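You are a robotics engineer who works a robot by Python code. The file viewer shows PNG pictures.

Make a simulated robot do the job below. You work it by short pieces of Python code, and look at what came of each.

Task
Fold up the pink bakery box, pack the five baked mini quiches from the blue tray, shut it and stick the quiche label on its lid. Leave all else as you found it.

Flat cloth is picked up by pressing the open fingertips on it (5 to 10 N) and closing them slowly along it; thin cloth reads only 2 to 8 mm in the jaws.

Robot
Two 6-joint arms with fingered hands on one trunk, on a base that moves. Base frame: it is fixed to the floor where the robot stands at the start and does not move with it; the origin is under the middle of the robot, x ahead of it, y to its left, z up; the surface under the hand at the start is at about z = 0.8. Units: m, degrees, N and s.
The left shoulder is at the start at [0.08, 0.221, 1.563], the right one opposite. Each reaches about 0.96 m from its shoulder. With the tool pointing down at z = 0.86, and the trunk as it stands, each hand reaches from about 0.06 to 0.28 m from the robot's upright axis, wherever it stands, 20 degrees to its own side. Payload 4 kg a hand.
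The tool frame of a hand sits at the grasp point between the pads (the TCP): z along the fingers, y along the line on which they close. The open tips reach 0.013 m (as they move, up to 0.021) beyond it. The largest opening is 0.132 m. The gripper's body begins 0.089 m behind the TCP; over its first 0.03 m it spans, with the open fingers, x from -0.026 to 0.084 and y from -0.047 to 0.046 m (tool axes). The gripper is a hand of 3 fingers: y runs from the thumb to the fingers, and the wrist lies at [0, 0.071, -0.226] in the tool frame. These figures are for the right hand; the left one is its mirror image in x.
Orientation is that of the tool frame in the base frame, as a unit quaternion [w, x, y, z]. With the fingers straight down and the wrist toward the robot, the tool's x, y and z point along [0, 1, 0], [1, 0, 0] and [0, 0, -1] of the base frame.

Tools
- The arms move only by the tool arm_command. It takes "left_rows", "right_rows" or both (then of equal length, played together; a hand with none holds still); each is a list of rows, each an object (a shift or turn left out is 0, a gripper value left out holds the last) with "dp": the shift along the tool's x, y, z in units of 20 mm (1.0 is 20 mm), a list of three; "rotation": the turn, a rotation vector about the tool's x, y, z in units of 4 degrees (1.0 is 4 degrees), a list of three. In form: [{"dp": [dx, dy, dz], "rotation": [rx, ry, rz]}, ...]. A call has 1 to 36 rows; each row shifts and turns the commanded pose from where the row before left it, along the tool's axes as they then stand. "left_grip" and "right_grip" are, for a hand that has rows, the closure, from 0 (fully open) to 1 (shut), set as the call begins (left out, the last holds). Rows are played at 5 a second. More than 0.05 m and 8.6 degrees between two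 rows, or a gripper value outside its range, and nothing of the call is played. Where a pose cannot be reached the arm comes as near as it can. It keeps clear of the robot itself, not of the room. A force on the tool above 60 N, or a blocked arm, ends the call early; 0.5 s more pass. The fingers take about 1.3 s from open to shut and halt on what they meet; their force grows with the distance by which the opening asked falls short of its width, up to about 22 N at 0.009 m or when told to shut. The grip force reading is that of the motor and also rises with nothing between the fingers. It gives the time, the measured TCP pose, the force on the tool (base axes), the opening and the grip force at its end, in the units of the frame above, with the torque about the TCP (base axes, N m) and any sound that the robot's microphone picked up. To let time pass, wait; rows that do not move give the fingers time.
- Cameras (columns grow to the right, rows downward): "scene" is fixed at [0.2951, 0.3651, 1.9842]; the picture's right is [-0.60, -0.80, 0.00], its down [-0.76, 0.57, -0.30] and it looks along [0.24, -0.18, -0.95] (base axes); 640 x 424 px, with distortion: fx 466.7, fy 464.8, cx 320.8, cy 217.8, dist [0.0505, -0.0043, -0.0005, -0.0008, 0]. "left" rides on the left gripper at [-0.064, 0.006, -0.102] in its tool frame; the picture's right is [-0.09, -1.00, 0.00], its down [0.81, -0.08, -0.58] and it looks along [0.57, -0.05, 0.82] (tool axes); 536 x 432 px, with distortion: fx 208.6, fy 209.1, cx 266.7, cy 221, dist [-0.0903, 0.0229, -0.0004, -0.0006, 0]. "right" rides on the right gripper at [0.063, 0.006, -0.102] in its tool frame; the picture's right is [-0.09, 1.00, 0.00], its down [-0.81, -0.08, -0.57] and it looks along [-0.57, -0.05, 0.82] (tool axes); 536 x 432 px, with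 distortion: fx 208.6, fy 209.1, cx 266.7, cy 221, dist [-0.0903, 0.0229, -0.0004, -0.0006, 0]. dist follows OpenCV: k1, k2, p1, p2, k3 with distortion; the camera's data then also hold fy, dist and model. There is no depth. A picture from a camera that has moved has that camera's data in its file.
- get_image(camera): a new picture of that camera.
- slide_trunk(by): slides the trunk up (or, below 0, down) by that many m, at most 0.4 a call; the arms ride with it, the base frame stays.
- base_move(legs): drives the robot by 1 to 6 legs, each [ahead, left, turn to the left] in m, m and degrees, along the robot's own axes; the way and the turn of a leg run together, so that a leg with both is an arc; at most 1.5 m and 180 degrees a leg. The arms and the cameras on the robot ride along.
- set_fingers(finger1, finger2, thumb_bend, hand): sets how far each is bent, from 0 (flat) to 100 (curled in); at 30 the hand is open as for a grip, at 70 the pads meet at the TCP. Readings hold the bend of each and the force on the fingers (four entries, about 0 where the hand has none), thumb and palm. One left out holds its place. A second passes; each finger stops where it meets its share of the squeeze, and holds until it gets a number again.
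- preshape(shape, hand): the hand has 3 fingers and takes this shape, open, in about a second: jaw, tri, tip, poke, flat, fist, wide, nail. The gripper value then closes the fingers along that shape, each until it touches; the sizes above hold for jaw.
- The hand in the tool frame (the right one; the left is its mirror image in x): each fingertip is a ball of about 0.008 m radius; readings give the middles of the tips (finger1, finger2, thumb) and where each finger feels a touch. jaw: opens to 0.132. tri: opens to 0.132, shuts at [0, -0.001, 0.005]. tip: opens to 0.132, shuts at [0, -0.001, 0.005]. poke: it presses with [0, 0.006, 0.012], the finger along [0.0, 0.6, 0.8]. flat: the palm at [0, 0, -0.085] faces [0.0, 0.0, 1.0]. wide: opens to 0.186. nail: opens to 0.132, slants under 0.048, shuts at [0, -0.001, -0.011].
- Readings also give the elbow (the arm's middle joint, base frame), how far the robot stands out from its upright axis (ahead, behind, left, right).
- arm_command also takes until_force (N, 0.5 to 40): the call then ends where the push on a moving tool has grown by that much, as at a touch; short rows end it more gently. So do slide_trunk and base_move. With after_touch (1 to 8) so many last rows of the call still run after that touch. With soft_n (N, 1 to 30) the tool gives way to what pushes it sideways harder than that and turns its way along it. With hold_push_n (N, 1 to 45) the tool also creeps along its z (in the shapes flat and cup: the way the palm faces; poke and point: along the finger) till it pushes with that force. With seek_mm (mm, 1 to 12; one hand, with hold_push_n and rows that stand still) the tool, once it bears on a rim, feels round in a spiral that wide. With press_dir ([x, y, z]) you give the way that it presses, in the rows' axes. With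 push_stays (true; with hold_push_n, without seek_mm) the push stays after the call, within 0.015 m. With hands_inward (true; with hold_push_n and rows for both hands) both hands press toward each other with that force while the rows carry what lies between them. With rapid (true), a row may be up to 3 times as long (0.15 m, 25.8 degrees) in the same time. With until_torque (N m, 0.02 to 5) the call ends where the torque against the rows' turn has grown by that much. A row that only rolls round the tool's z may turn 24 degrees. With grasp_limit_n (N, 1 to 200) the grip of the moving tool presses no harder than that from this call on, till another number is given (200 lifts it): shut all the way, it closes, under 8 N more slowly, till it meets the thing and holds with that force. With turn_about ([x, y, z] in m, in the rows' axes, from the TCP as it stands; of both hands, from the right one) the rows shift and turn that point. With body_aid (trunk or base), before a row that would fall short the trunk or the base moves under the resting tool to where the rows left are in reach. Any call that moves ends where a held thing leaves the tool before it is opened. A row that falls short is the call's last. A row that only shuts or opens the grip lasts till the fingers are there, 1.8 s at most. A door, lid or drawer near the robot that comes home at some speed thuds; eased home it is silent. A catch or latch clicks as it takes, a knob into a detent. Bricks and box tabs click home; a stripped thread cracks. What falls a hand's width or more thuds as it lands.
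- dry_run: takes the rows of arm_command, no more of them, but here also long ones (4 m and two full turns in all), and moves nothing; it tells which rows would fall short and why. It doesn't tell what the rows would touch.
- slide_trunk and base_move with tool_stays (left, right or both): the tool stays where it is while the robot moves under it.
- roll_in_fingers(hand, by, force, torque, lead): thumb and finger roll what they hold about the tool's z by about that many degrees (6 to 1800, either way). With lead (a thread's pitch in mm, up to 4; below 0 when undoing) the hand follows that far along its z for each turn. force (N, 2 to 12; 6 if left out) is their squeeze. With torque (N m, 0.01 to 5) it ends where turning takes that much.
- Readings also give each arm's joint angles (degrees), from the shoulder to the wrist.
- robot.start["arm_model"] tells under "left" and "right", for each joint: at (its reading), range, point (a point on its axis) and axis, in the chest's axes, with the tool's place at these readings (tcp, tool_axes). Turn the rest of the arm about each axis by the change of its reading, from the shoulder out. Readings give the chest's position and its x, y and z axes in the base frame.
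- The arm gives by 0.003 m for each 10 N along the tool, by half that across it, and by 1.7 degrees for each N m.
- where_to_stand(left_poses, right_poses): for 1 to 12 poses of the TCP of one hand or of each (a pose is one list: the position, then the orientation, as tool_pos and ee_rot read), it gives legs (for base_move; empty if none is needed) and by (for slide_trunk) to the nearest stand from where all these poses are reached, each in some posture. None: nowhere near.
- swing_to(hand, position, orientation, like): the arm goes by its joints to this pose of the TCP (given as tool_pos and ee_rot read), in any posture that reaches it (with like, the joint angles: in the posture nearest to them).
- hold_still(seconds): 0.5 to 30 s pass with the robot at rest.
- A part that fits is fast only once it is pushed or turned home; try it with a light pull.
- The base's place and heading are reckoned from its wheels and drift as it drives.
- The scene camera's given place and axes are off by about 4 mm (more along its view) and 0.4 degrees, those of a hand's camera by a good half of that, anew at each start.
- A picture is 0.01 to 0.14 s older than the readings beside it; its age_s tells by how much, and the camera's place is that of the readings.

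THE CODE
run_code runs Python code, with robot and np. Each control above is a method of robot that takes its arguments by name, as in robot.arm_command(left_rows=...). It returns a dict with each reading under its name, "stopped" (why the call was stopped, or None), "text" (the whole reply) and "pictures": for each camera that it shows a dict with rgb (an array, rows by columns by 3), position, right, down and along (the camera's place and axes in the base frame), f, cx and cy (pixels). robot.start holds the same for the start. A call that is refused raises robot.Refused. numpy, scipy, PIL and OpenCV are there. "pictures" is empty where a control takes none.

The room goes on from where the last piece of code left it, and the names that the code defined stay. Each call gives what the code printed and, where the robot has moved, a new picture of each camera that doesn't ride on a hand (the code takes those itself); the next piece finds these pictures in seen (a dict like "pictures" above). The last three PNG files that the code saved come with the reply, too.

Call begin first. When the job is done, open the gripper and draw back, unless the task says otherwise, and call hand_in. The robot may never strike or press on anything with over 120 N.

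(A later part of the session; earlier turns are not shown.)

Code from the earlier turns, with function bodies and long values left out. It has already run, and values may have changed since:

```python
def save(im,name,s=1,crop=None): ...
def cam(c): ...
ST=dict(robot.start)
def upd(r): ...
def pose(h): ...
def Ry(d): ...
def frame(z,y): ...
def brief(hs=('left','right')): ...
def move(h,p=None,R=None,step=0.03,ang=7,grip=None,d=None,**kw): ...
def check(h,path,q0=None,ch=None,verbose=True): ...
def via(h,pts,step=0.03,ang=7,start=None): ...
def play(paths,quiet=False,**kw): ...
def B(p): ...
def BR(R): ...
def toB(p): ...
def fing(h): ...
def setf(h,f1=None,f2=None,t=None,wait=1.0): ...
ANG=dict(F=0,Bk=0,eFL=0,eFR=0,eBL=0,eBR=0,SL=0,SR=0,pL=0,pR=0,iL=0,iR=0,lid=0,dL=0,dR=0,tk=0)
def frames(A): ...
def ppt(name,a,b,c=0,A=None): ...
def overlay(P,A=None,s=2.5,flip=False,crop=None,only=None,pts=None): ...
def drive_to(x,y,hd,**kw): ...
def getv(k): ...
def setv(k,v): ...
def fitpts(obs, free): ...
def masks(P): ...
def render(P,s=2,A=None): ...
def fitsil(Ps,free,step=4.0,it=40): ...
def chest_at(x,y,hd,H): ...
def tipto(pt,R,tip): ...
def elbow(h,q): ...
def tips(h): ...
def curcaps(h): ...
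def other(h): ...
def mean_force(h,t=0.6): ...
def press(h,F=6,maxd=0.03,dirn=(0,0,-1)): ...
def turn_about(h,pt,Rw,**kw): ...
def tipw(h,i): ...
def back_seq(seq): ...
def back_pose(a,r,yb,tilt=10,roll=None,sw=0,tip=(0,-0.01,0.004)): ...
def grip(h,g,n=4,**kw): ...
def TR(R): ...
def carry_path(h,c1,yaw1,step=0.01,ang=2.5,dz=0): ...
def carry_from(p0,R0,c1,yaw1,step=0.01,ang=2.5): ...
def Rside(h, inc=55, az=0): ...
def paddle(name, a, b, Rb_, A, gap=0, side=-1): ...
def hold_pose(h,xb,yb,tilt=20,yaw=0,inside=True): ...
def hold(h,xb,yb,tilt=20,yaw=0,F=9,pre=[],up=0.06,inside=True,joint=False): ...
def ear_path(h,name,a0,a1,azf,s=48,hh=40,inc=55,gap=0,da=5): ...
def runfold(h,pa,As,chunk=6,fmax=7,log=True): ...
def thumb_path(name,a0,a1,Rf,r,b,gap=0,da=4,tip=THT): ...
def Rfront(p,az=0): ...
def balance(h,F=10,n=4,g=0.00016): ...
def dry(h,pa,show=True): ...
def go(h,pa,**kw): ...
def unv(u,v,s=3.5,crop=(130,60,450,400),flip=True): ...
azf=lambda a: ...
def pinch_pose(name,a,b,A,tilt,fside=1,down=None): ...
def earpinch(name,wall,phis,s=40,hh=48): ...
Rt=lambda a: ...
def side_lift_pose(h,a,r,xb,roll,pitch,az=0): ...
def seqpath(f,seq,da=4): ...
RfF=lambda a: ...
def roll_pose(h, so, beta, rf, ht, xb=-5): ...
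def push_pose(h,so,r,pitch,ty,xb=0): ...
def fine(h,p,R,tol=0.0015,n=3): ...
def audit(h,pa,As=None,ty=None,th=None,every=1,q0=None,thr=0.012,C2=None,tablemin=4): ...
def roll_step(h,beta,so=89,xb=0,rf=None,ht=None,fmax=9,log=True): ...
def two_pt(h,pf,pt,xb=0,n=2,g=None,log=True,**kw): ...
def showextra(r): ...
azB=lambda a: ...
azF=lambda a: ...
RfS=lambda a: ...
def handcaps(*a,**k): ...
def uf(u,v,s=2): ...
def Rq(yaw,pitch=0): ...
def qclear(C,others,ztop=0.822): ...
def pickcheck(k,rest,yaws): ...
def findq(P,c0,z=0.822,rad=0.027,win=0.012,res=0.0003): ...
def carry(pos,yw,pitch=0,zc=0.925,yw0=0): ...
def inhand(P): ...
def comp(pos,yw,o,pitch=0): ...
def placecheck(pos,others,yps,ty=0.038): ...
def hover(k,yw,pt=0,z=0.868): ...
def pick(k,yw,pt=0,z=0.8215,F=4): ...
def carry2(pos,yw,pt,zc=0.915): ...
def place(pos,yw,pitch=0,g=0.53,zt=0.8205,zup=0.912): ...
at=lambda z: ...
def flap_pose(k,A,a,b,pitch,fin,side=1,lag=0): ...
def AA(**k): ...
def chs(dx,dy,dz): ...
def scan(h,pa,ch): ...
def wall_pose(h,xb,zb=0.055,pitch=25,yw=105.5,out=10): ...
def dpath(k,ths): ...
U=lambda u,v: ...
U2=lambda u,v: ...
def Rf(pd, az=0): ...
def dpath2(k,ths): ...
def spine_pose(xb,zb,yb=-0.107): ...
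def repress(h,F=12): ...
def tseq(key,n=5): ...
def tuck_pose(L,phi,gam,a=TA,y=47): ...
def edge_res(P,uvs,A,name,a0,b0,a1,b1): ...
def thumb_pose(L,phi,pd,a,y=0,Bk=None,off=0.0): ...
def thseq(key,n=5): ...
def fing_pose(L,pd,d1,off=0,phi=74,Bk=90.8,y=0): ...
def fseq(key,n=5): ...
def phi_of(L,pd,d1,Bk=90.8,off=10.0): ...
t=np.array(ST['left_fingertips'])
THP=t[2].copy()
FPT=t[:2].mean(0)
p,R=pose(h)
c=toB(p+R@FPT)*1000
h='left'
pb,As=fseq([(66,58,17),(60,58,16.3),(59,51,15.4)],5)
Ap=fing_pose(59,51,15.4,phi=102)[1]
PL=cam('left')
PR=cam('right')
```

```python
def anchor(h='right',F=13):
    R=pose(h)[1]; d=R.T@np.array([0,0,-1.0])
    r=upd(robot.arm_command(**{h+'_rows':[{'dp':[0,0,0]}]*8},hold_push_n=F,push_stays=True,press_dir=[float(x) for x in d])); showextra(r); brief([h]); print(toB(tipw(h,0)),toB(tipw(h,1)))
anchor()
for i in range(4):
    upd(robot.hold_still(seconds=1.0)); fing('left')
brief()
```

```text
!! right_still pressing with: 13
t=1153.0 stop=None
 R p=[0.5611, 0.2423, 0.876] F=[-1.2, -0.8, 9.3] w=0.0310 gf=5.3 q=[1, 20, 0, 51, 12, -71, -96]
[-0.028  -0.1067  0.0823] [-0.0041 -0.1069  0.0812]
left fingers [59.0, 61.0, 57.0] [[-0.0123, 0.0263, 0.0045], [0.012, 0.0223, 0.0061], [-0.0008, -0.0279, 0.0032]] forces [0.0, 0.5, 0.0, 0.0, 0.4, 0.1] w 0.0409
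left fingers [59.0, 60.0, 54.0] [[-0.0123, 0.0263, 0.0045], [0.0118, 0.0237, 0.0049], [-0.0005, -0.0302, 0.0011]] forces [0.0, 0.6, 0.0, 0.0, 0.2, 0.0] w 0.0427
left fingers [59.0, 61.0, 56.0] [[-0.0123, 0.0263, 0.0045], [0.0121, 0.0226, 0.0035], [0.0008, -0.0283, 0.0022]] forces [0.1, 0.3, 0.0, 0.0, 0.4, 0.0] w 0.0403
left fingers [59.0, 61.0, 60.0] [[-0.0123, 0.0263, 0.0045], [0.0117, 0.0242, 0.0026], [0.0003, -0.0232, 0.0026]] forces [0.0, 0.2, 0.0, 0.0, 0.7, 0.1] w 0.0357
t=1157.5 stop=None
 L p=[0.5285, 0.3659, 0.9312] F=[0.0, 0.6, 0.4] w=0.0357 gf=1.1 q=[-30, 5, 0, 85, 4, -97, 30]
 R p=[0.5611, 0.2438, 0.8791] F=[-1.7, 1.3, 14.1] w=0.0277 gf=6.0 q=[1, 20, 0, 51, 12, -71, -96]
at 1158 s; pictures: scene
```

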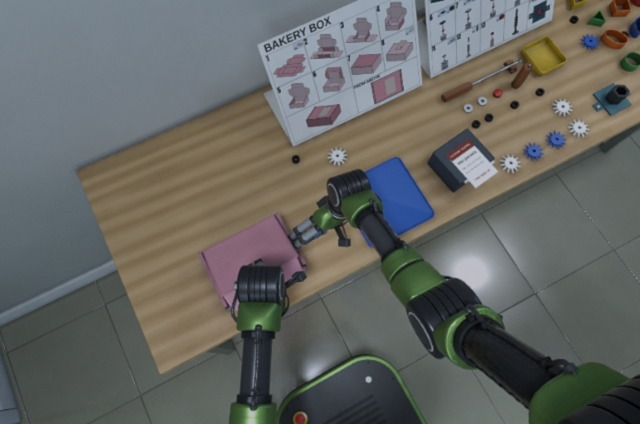

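```python
h='left'; setf(h,57,57,52,wait=1.0)
for i in range(4):
    upd(robot.hold_still(seconds=1.0)); fing('left')
brief()
t=np.array(ST['left_fingertips']); THP=t[2].copy(); THP[0]=0; FPT=t[:2].mean(0); FPT[0]=0
p,R=pose(h); c=toB(p+R@FPT)*1000; print('finger centre',c, 'thumb',toB(p+R@THP)*1000)
PL=cam('left'); PR=cam('right')
save(overlay(PL,fing_pose(63,58,17)[1],s=2,flip=True),'l1.png'); save(overlay(PR,fing_pose(63,58,17)[1],s=2,flip=True),'r1.png')
def state_from_hand(Bk=90.8):
    p,R=pose('left'); t=np.array(ST['left_fingertips']); f=t[:2].mean(0); c=toB(p+R@f)*1000; o=frames(AA(Bk=Bk))['lid'][0]; d=c-o
    rr=np.hypot(d[0],d[2]); L=np.degrees(np.arctan2(-d[0],d[2])+np.arcsin(9.5/rr)); z=BR(np.eye(3)).T@R[:,2]
    return L,np.degrees(np.arctan2(-z[2],z[0])),150-np.sqrt(rr*rr-90)
print(state_from_hand())
for k in [(63,58,17),(58,56,16),(58,50,15.3),(58,46,15),(58,42,14.6),(58,39,14.6),(68,30,14.7)]: print(k,phi_of(*k))
```

```text
left fingers [56.0, 56.0, 51.0] [[-0.0111, 0.0309, 0.0049], [0.0122, 0.0317, 0.0052], [0.0, -0.0414, 0.0046]] forces [0.1, 0.0, 0.0, 0.0, 0.2, 0.0] w 0.0574
left fingers [56.0, 56.0, 51.0] [[-0.0121, 0.0328, 0.0053], [0.0122, 0.0317, 0.0052], [0.0003, -0.041, 0.0038]] forces [0.1, 0.2, 0.0, 0.1, 0.1, 0.0] w 0.058
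left fingers [56.0, 57.0, 50.0] [[-0.0118, 0.0315, 0.0044], [0.0124, 0.0294, 0.0047], [0.0003, -0.041, 0.0038]] forces [0.0, 0.3, 0.0, 0.1, 0.2, 0.0] w 0.058
left fingers [56.0, 56.0, 47.0] [[-0.0118, 0.0315, 0.0044], [0.012, 0.0315, 0.0046], [0.0, -0.0453, 0.0047]] forces [0.1, 0.2, 0.1, 0.0, 0.1, 0.1] w 0.0616
left fingers [56.0, 56.0, 45.0] [[-0.0118, 0.0315, 0.0044], [0.012, 0.0315, 0.0046], [0.0001, -0.0458, 0.0053]] forces [0.1, 0.1, 0.0, 0.0, 0.2, 0.0] w 0.0631
t=1166.7 stop=None
 L p=[0.5285, 0.3659, 0.9308] F=[-0.2, 0.5, 1.1] w=0.0631 gf=0.4 q=[-30, 5, 0, 85, 4, -97, 30]
 R p=[0.5612, 0.2437, 0.8791] F=[-1.7, 0.8, 13.1] w=0.0277 gf=6.7 q=[1, 20, 0, 52, 12, -71, -96]
finger centre [-35.3984   0.2088 143.7269] thumb [-100.456     0.3027  101.9724]
(np.float64(62.09528458253404), np.float64(57.90053561652194), np.float64(18.934910150942784))
(63, 58, 17) (np.float64(78.23044760019901), np.float64(60.482408093764505), array([-100.,    0.,   89.]), array([-103.,    0.,  101.]))
(58, 56, 16) (np.float64(85.64339733004118), np.float64(62.38234039204461), array([-92.,   0.,  99.]), array([-96.,  -0., 109.]))
(58, 50, 15.3) (np.float64(91.94250581900184), np.float64(63.961671972886236), array([-85.,   0.,  95.]), array([-92.,  -0., 103.]))
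(58, 46, 15) (np.float64(96.19779797179027), np.float64(64.99768977079363), array([-81.,   0.,  92.]), array([-89.,   0.,  99.]))
(58, 42, 14.6) (np.float64(100.29612004091223), np.float64(66.04064497911966), array([-76.,   0.,  90.]), array([-85.,   0.,  96.]))
(58, 39, 14.6) (np.float64(103.5794003786536), np.float64(66.84192040932548), array([-73.,   0.,  89.]), array([-82.,   0.,  93.]))
(68, 30, 14.7) (np.float64(102.57403177565743), np.float64(66.57891098972411), array([-74.,   0.,  63.]), array([-84.,   0.,  66.]))
at 1167 s; pictures: scene, l1.png, r1.png
```

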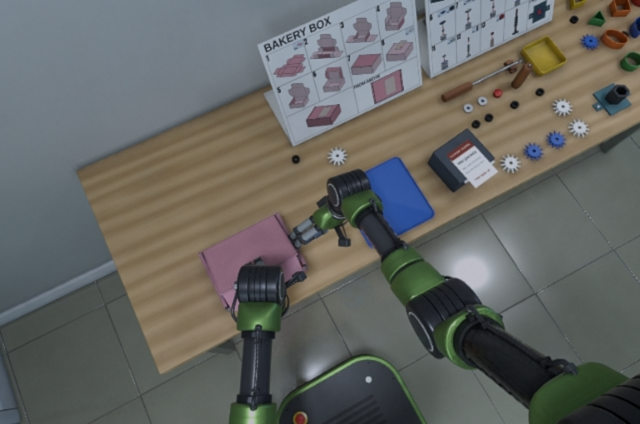

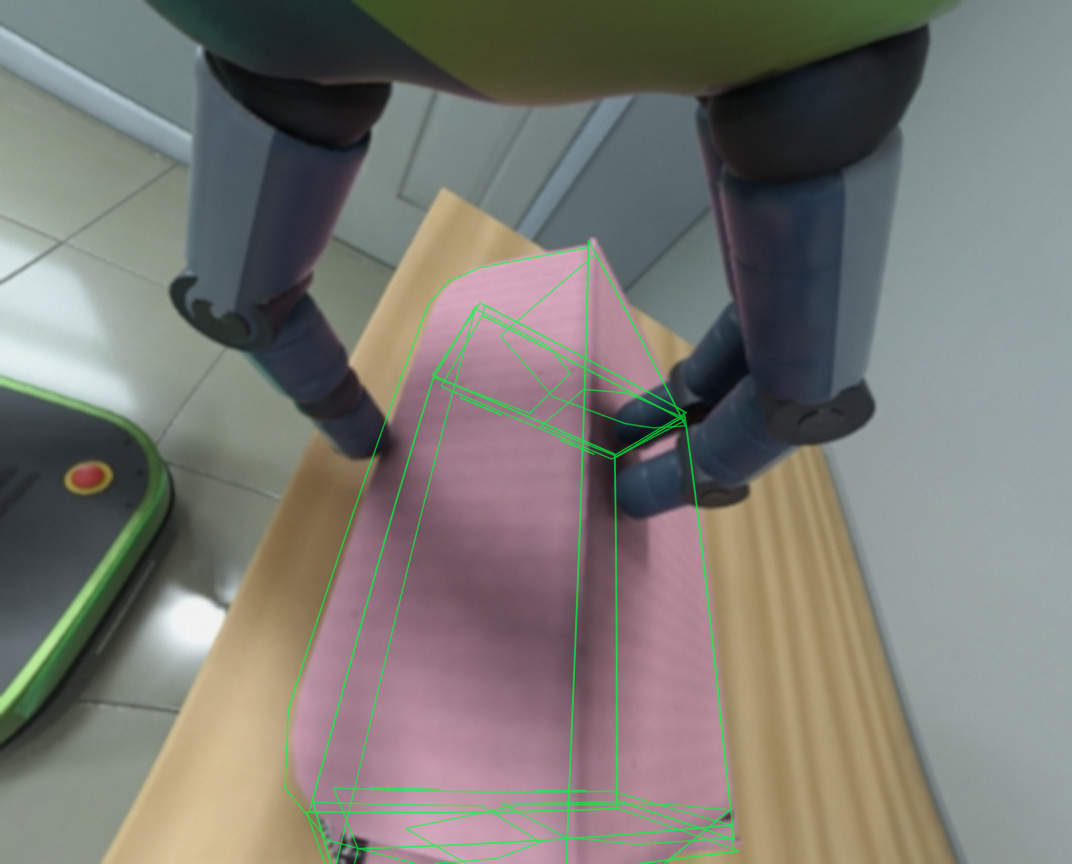

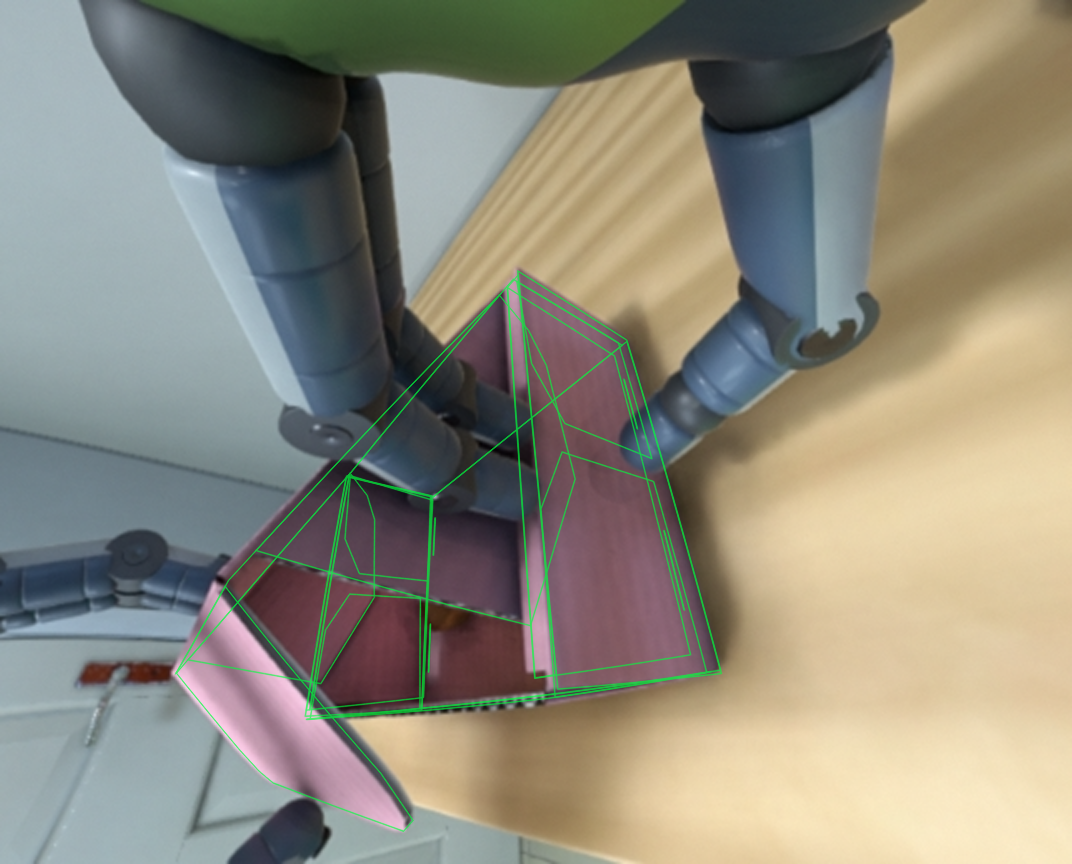

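```python
h='left'; setf(h,t=15,wait=1.0)
t=np.array(ST['left_fingertips']); FPT=t[:2].mean(0); FPT[0]=0; L,pd,d1=state_from_hand(); print(L,pd,d1)
pb,As=fseq([(L,pd,d1,0),(52,57,d1-1.5,0),(42,54,d1-3,0),(42,54,d1-3,8)],4)
for i in range(3):
    r=play({h:pb})
    if not r['stopped']: break
    p=pose(h)[0]; j=int(np.argmin([np.linalg.norm(x[0]-p) for x in pb])); pb=pb[j+1:] or pb[-1:]
p,R=pose(h); go(h,via(h,[(p-R[:,2]*0.045+[0,0,0.005],R),(p-R[:,2]*0.045+BR(np.eye(3))@[-0.05,0.02,0.03],Rf(45))],step=0.015))
grip(h,1.0,n=8); brief()
PL=cam('left'); PR=cam('right')
save(overlay(PL,AA(lid=43),s=2,flip=True),'l1.png'); save(overlay(PR,AA(lid=43),s=2,flip=True),'r1.png')
```

```text
left fingers [56.0, 56.0, 15.0] [[-0.0118, 0.0315, 0.0044], [0.012, 0.0315, 0.0046], [0.0004, -0.0901, -0.004]] forces [0.3, 0.2, 0.1, 0.0, 0.1, 0.1] w 0.1075
62.09528458253404 57.90053561652194 18.934910150942784
  !! right_still pressing with: 13
t=1172.1 stop=None
 L p=[0.5635, 0.3604, 0.9697] F=[-0.1, -0.3, -0.5] w=0.1074 gf=0.2 q=[-28, 8, 0, 88, 2, -99, 29]
  !! right_still pressing with: 13
t=1174.2 stop=None
 L p=[0.4898, 0.3905, 1.0361] F=[1.2, -0.7, 0.1] w=0.1074 gf=0.1 q=[-35, -8, 0, 114, -3, -102, 35]
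  !! right_still pressing with: 13
t=1180.0 stop=None
 L p=[0.4896, 0.3908, 1.036] F=[-1.0, 0.0, 0.4] w=0.0002 gf=21.6 q=[-35, -8, 0, 114, -3, -102, 35]
left jaw [73.0, 73.0, 74.0] [[-0.0114, 0.0002, 0.0037], [0.0117, -0.0006, 0.0042], [-0.0004, -0.0029, 0.001]] forces [0.0, 0.1, 0.0, 0.0, 0.0, 0.0] w 0.0002
t=1180.0 stop=None
 L p=[0.4896, 0.3908, 1.036] F=[-1.0, 0.0, 0.4] w=0.0002 gf=21.6 q=[-35, -8, 0, 114, -3, -102, 35]
 R p=[0.5613, 0.2439, 0.8792] F=[-1.7, 1.8, 12.5] w=0.0275 gf=6.8 q=[1, 20, 0, 51, 12, -71, -96]
at 1180 s; pictures: scene, l1.png, r1.png
```

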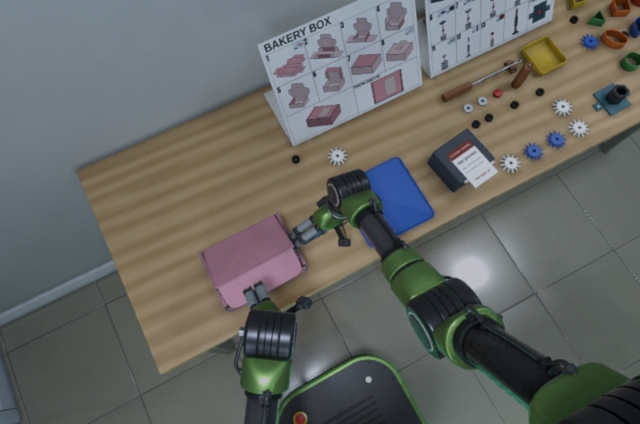

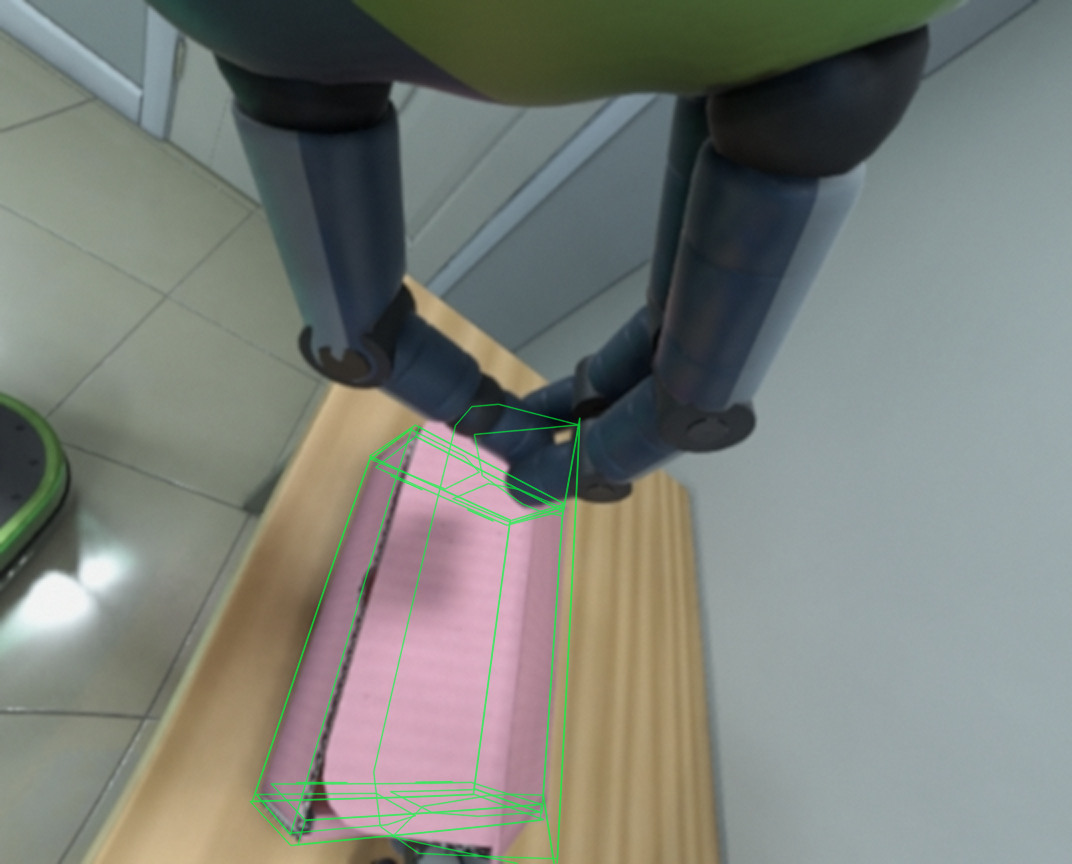

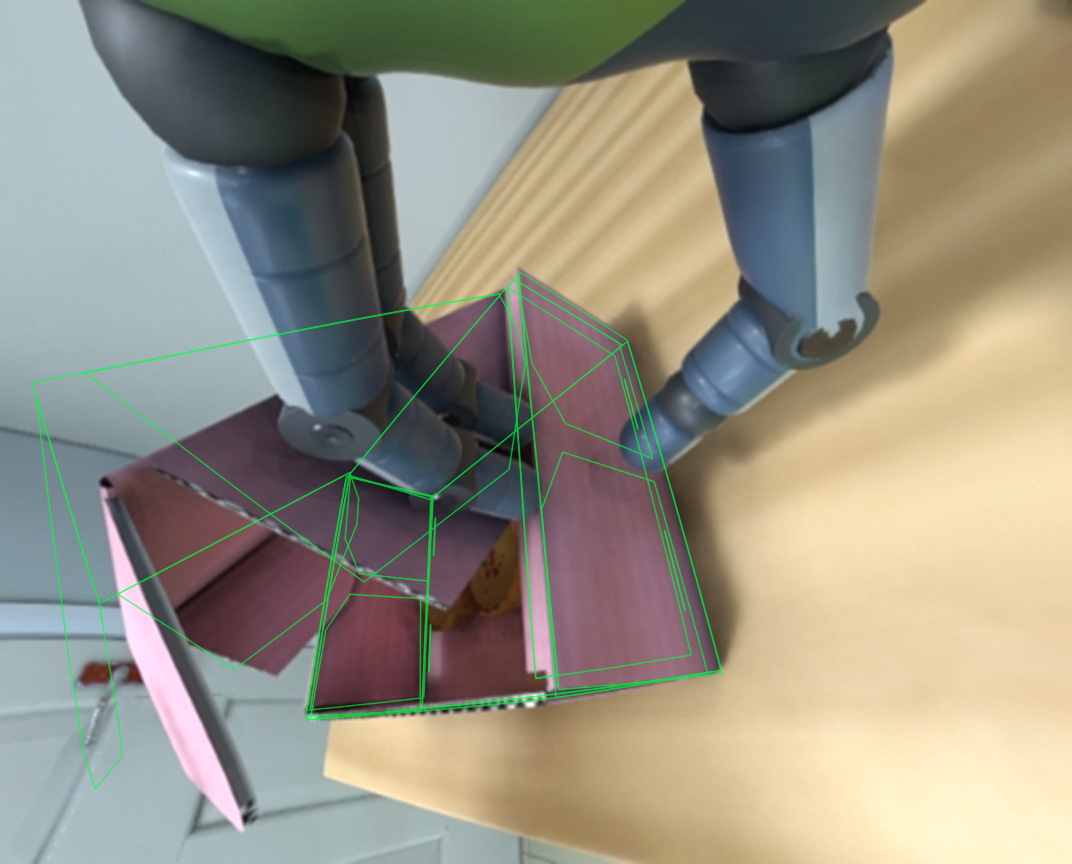

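```python
ANG.update(lid=52,tk=74)
fitpts([(PR,uf(446,607),'dR',65,122),(PR,uf(277,675),'dL',65,122),(PR,uf(155,468),'dR',0,143),(PR,uf(104,484),'lid',150,-97),(PR,uf(503,292),'lid',0,-97)],['lid','Bk'])
for t in (70,72,74,76,78): print(t,np.round(edge_res(PL,[uf(400,470),uf(365,620),uf(330,760)],AA(tk=t),'tk',68,-72,68,72),1),np.round(edge_res(PR,[uf(135,560),uf(200,710)],AA(tk=t),'tk',0,-92,48,-92),1))
L0=ANG['lid']+ANG['Bk']-90; print(L0)
BALL=np.array([0.0117,0.0,0.0042])
def Rl(pd): return BR(Ry(-(90-pd))@frame([0,0,-1],[0,-1,0]))
def ball_pose(L,phi,pd,a,off=0,Bk=90.5,y=0):
    A=AA(lid=L+90-Bk,tk=phi,Bk=Bk); R=Rl(pd); c=B(ppt('tk',a,y,-9.5-off,A=A)); return (c-R@BALL,R),A
def bseq(key,n=5):
    seq=[np.array(a,float)+(np.array(b)-np.array(a))*s for a,b in zip(key[:-1],key[1:]) for s in np.linspace(0,1,n+1)[1:]]
    tp=[ball_pose(*k) for k in seq]; return [t[0] for t in tp],[t[1] for t in tp]
h='left'
(p0,R0),A0=ball_pose(L0,74,70,45,12)
pa=via(h,[(B([-0.12,0.0,0.22]),Rl(55)),(p0+BR(np.eye(3))@[-0.015,0,0.02],R0),(p0,R0)],step=0.02); print(audit(h,pa,ty=0.002,th=0.003)); print(dry(h,pa))
w,m,Q=check(h,pa)
key=[(L0,74,70,45,12),(L0,74,70,45,0),(L0+1.5,88,63,44),(58,102,55,42.5),(64,103,52,42),(70,102,48,42)]
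key=[k if len(k)==5 else k+(0,) for k in key]
pb,As=bseq(key); print(audit(h,pb,As,ty=0.002,th=0.003,q0=Q[-1],every=5))
for k in key: print(k,np.round(ppt('tk',68,0,A=ball_pose(*k)[1])*1000))
```

```text
{'lid': 51.6, 'Bk': 91.0} res [-0.9 -3.6  1.4 -2.7  1.2  3.  -3.3  0.6  1.1 -0.7]
70 [0.5 5.4 8. ] [1.2 8.1]
72 [0.  4.8 7.4] [0.6 2.1]
74 [0.6 4.1 6.6] [2.4 3.8]
76 [1.2 3.3 5.7] [4.1 9.5]
78 [1.9 2.5 4.9] [ 5.8 15.1]
52.6371142745644
check left err 0.0000 margin 2.6 [ -42.    5.    0.   86.  -42. -105.  -46.]
True
True
check left err 0.0000 margin 2.6 [ -42.    5.    0.   86.  -42. -105.  -46.]
check left err 0.0002 margin 10.4 [-48.   3.   0.  68. -54. -87. -14.]
   0 {'tk': ('f1tip', 10)}
   5 {'tk': ('f1tip', 1)}
   15 {'tk': ('f1tip', 0)}
   20 {'F': ('thtip', 9), 'tk': ('f1tip', 0)}
   24 {'F': ('thtip', 1), 'tk': ('f1tip', 0)}
True
(52.6371142745644, 74, 70, 45, 12) [-97.   0. 124.]
(52.6371142745644, 74, 70, 45, 0) [-97.   0. 124.]
(54.1371142745644, 88, 63, 44, 0) [-87.   0. 108.]
(58, 102, 55, 42.5, 0) [-74.   0.  90.]
(64, 103, 52, 42, 0) [-74.   0.  73.]
(70, 102, 48, 42, 0) [-74.   0.  58.]
at 1180 s; pictures: scene
```

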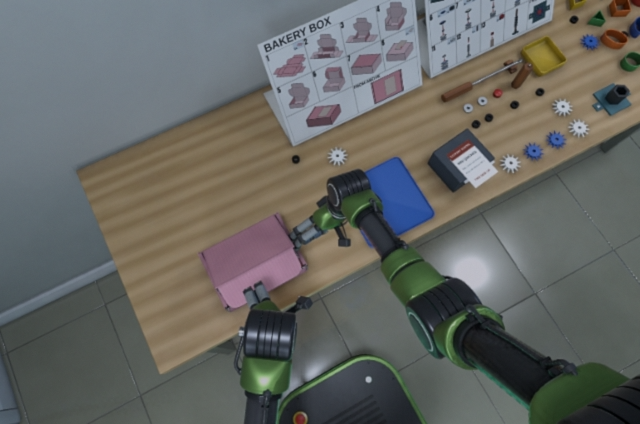

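```python
h='left'; go(h,pa); fine(h,p0,R0)
r=play({h:pb[:10]}); brief(); fing(h)
if not r['stopped']:
    r=play({h:pb[10:15]+[pb[14]]}); brief(); fing(h); print(ST.get('left_touch'))
PL=cam('left'); PR=cam('right')
save(overlay(PL,As[14],s=2,flip=True),'l1.png'); save(overlay(PR,As[14],s=2,flip=True),'r1.png'); save(np.ascontiguousarray(PR['rgb'][::-1,::-1]),'r2.png',5,crop=(60,250,300,420))
```

```text
!! right_still pressing with: 13
t=1184.2 stop=None
 L p=[0.489, 0.3709, 0.9554] F=[-0.1, 0.3, 0.0] w=0.0002 gf=22.2 q=[-42, 5, 0, 87, -43, -106, -46]
 fine err [-0.1 -0.   0. ]
  !! right_still pressing with: 13
t=1186.7 stop=None
 L p=[0.5008, 0.3685, 0.932] F=[-1.3, 0.1, 0.4] w=0.0002 gf=22.0 q=[-43, 4, 0, 82, -45, -99, -38]
t=1186.7 stop=None
 L p=[0.5008, 0.3685, 0.932] F=[-1.3, 0.1, 0.4] w=0.0002 gf=22.0 q=[-43, 4, 0, 82, -45, -99, -38]
 R p=[0.5614, 0.2438, 0.8792] F=[-0.5, 1.1, 12.8] w=0.0275 gf=6.7 q=[1, 20, 0, 51, 12, -71, -96]
left jaw [73.0, 73.0, 74.0] [[-0.0114, 0.0002, 0.0037], [0.0117, -0.0003, 0.0027], [-0.0004, -0.0029, 0.001]] forces [0.0, 0.0, 0.0, 0.0, 0.0, 0.0] w 0.0002
  !! right_still pressing with: 13
t=1188.2 stop=None
 L p=[0.5056, 0.3681, 0.9134] F=[-2.5, 1.4, 1.0] w=0.0002 gf=22.2 q=[-46, 3, 0, 78, -50, -93, -28]
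t=1188.2 stop=None
 L p=[0.5056, 0.3681, 0.9134] F=[-2.5, 1.4, 1.0] w=0.0002 gf=22.2 q=[-46, 3, 0, 78, -50, -93, -28]
 R p=[0.5616, 0.2443, 0.8792] F=[-0.4, 0.6, 11.4] w=0.0275 gf=6.7 q=[1, 20, 0, 51, 12, -71, -96]
left jaw [73.0, 74.0, 74.0] [[-0.0114, 0.0002, 0.0037], [0.0117, -0.0006, 0.0033], [-0.0004, -0.0029, 0.001]] forces [0.0, 0.0, 0.0, 0.0, 0.1, 0.0] w 0.0002
[None, [0.0121, 0.0221, 0.0088], None]
at 1188 s; pictures: scene, l1.png, r1.png, r2.png
```

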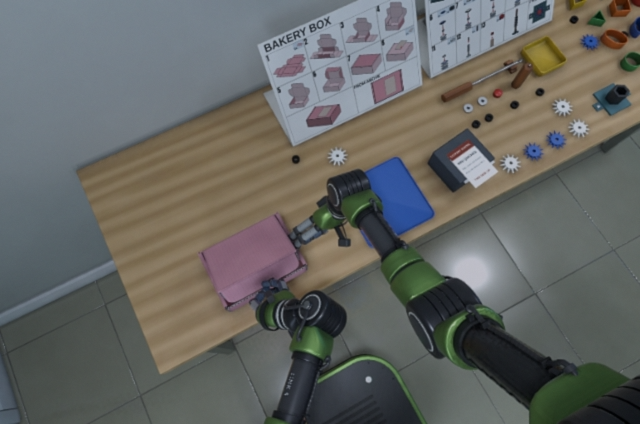

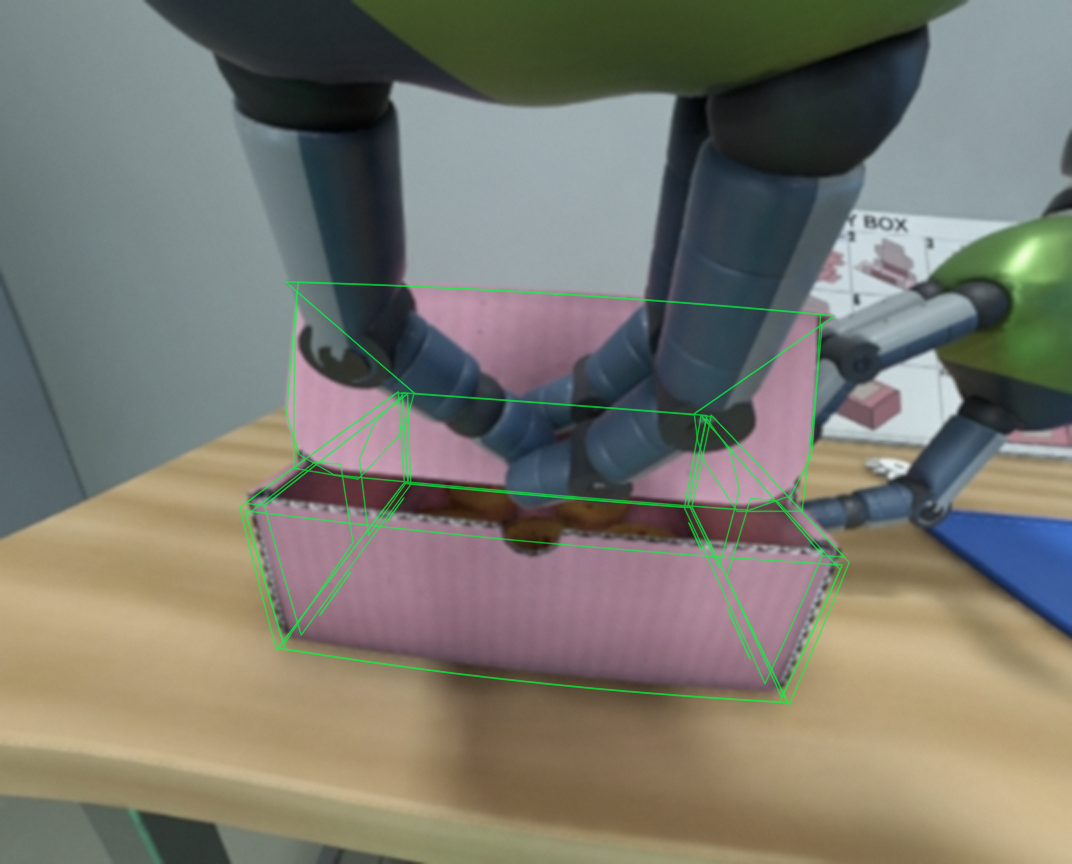

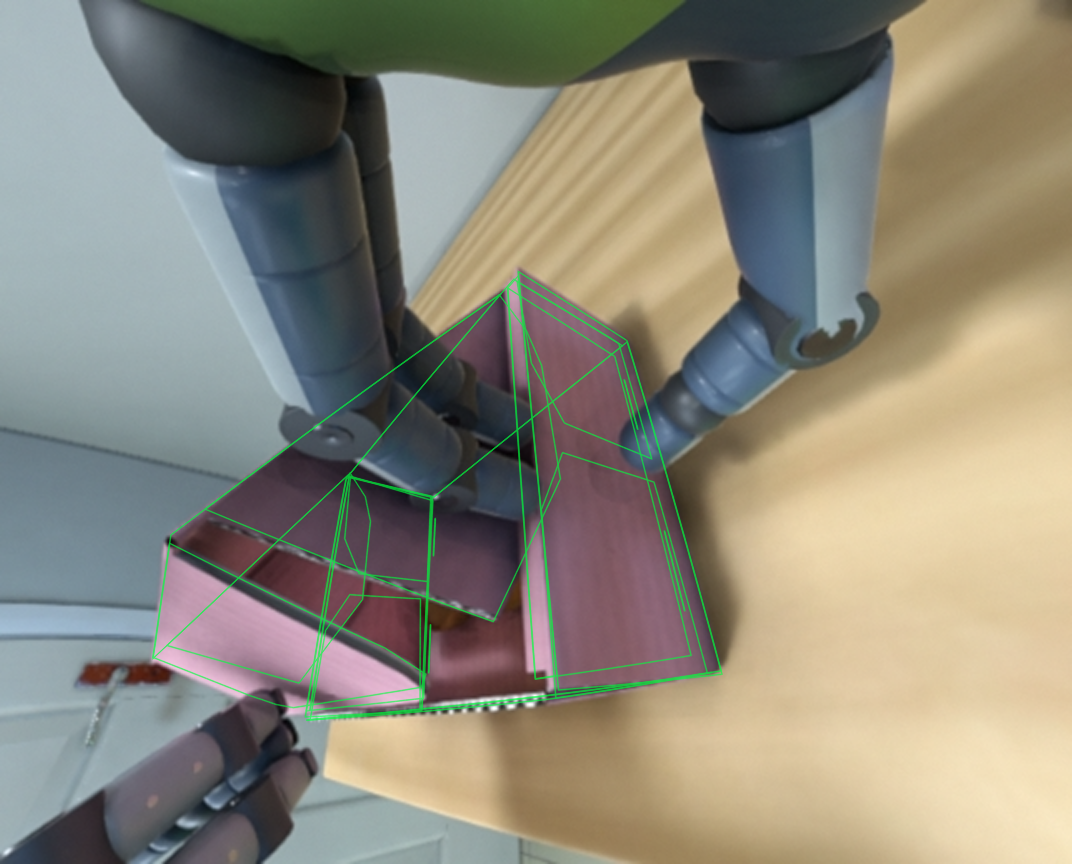

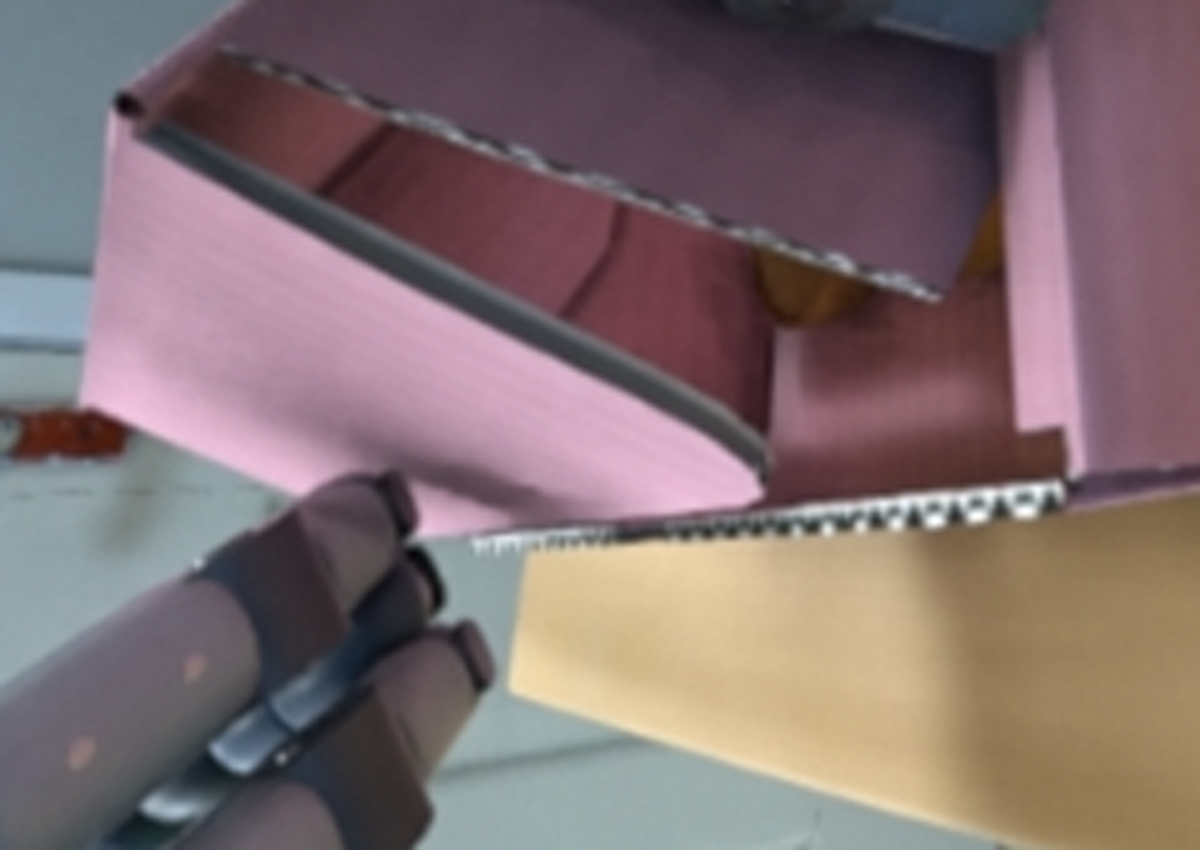

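```python
h='left'
pb,As=bseq([(58,102,55,42.5,0),(58.5,106,54,42.3,0),(65.5,106.5,51,42,0)],5); print(audit(h,pb,As,ty=0.002,th=0.003,every=5))
r=play({h:pb[:5]+[pb[4]]}); PR=cam('right'); save(np.ascontiguousarray(PR['rgb'][::-1,::-1]),'r0.png',5,crop=(60,250,300,420))
r=play({h:pb[5:]+[pb[-1]]}); brief(); fing(h)
PL=cam('left'); PR=cam('right')
save(np.ascontiguousarray(PL['rgb'][::-1,::-1]),'l1.png',3.5,crop=(100,120,450,380)); save(np.ascontiguousarray(PR['rgb'][::-1,::-1]),'r2.png',5,crop=(60,250,300,420))
```

```text
check left err 0.0001 margin 22.4 [-47.   3.   0.  71. -52. -89. -20.]
   0 {'tk': ('f1tip', 0)}
   9 {'F': ('thtip', 7), 'tk': ('f1tip', 0)}
True
  !! right_still pressing with: 13
t=1189.5 stop=None
 L p=[0.5108, 0.3704, 0.9103] F=[-2.1, 0.2, 1.2] w=0.0002 gf=22.1 q=[-45, 3, 0, 77, -50, -92, -26]
  !! right_still pressing with: 13
t=1191.1 stop=None
 L p=[0.5062, 0.3675, 0.8924] F=[-2.9, -0.5, 1.0] w=0.0002 gf=22.1 q=[-47, 3, 0, 72, -52, -90, -20]
t=1191.1 stop=None
 L p=[0.5062, 0.3675, 0.8924] F=[-2.9, -0.5, 1.0] w=0.0002 gf=22.1 q=[-47, 3, 0, 72, -52, -90, -20]
 R p=[0.5617, 0.2443, 0.8791] F=[-1.5, 1.6, 12.0] w=0.0275 gf=7.1 q=[1, 20, 0, 51, 12, -71, -96]
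left jaw [73.0, 74.0, 74.0] [[-0.0114, 0.0002, 0.0037], [0.0117, -0.0006, 0.0033], [-0.0004, -0.0029, 0.001]] forces [0.0, 0.1, 0.1, 0.1, 0.1, 0.1] w 0.0002
at 1191 s; pictures: scene, r0.png, l1.png, r2.png
```

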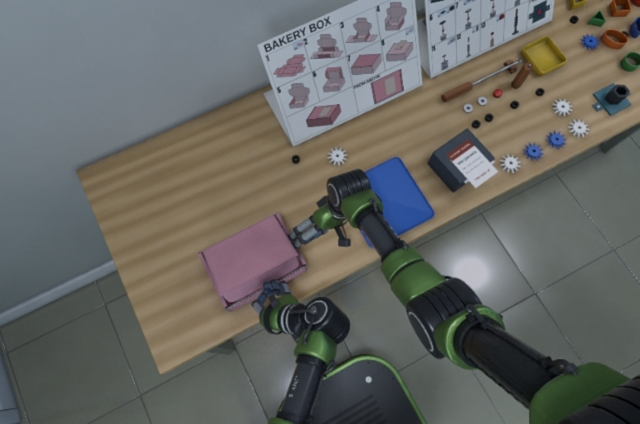

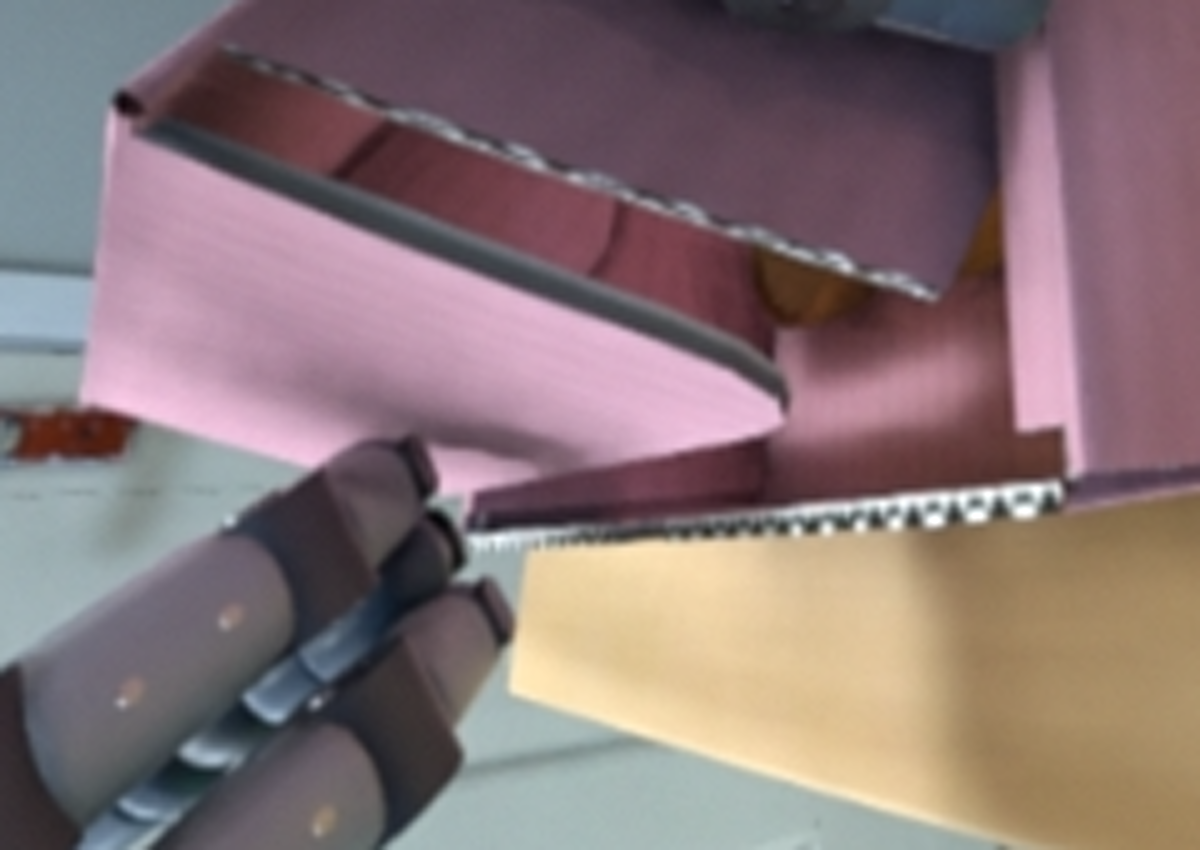

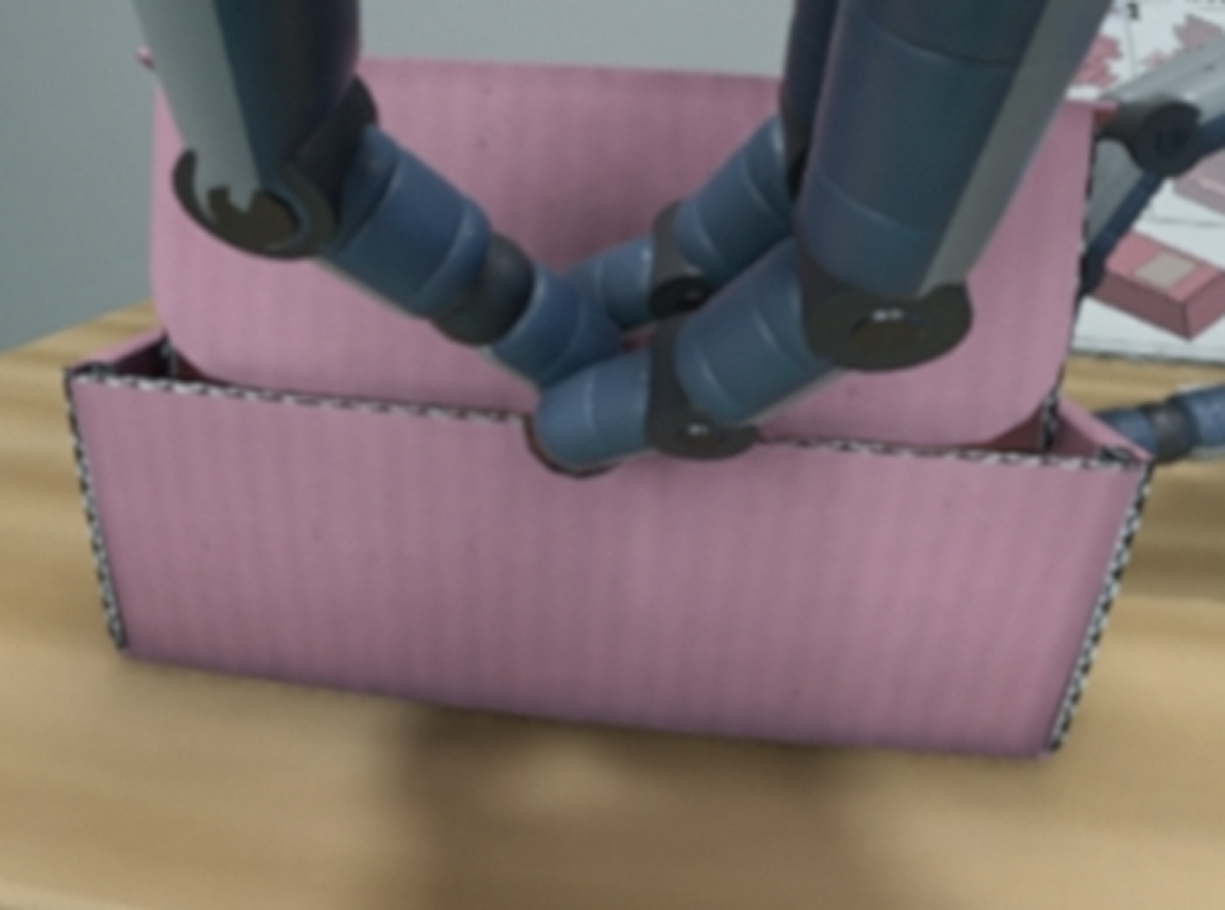

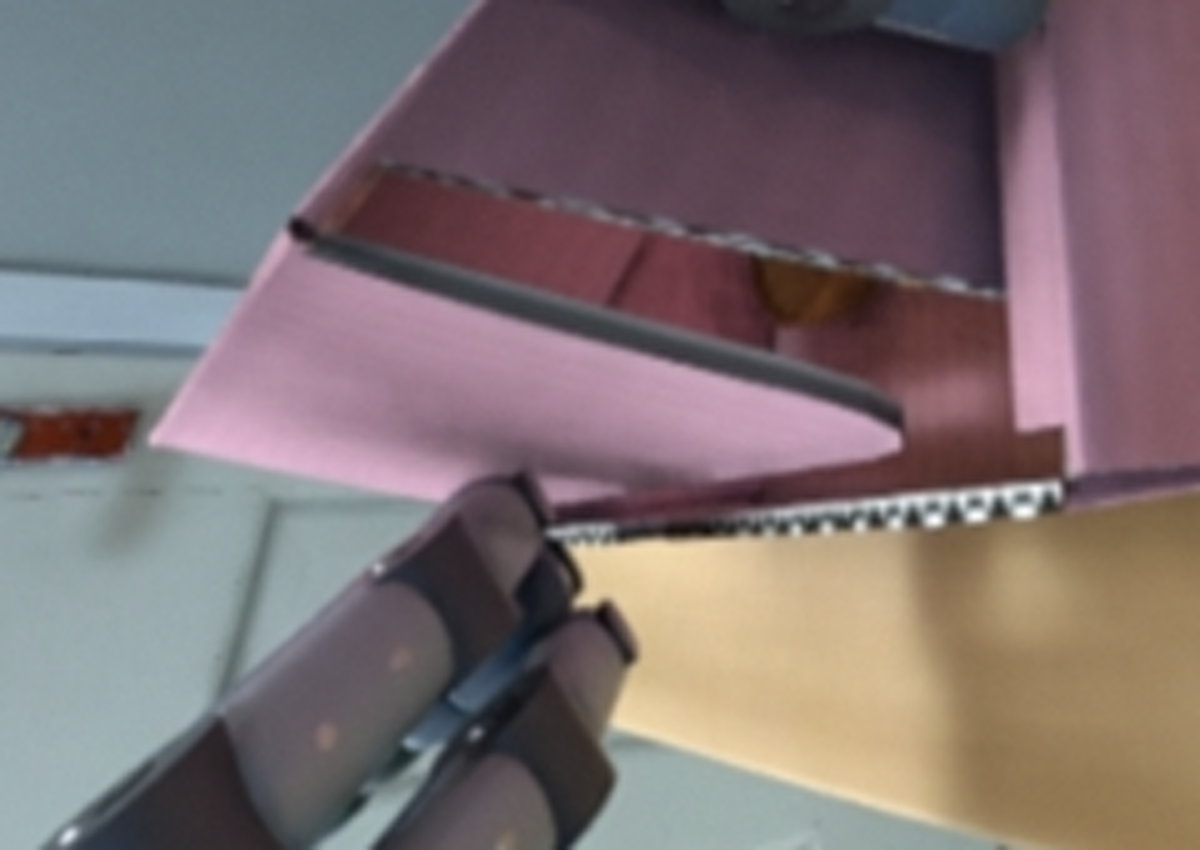

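```python
h='left'
pb,As=bseq([(65.5,106.5,51,42,0),(71.5,103,50,42,0)],6); print(audit(h,pb,As,ty=0.002,th=0.003,every=5))
r=play({h:pb+[pb[-1]]}); brief(); fing(h)
PL=cam('left'); PR=cam('right')
save(np.ascontiguousarray(PL['rgb'][::-1,::-1]),'l1.png',3.5,crop=(100,120,450,380)); save(np.ascontiguousarray(PR['rgb'][::-1,::-1]),'r0.png',5,crop=(60,250,300,420))
move(h,d=BR(np.eye(3))@[-0.012,0,0.0],step=0.002); brief()
PR=cam('right'); save(np.ascontiguousarray(PR['rgb'][::-1,::-1]),'r2.png',5,crop=(60,250,300,420))
```

```text
check left err 0.0001 margin 26.1 [-47.   4.   0.  68. -53. -87. -16.]
   0 {'F': ('thtip', 5), 'tk': ('f1tip', 0)}
   5 {'F': ('f1tip', -2), 'tk': ('f1tip', 0)}
True
  !! right_still pressing with: 13
t=1193.1 stop=None
 L p=[0.5021, 0.3694, 0.8744] F=[-1.3, 0.1, 0.8] w=0.0002 gf=22.3 q=[-48, 4, 0, 68, -53, -88, -16]
t=1193.1 stop=None
 L p=[0.5021, 0.3694, 0.8744] F=[-1.3, 0.1, 0.8] w=0.0002 gf=22.3 q=[-48, 4, 0, 68, -53, -88, -16]
 R p=[0.5617, 0.2443, 0.8791] F=[-1.2, 1.2, 12.9] w=0.0275 gf=7.0 q=[1, 20, 0, 51, 12, -71, -96]
left jaw [73.0, 74.0, 74.0] [[-0.0114, 0.0002, 0.0037], [0.0117, -0.0006, 0.0033], [-0.0004, -0.0029, 0.001]] forces [0.1, 0.0, 0.0, 0.1, 0.0, 0.1] w 0.0002
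  !! right_still pressing with: 13
t=1194.7 stop=None
 L p=[0.4891, 0.3715, 0.8758] F=[-0.2, 0.4, -0.3] w=0.0002 gf=21.9 q=[-49, 2, 0, 70, -52, -89, -15]
t=1194.7 stop=None
 L p=[0.4891, 0.3715, 0.8758] F=[-0.2, 0.4, -0.3] w=0.0002 gf=21.9 q=[-49, 2, 0, 70, -52, -89, -15]
 R p=[0.5617, 0.2443, 0.8791] F=[-0.8, 1.9, 13.0] w=0.0275 gf=6.8 q=[1, 20, 0, 51, 12, -71, -96]
at 1195 s; pictures: scene, l1.png, r0.png, r2.png
```

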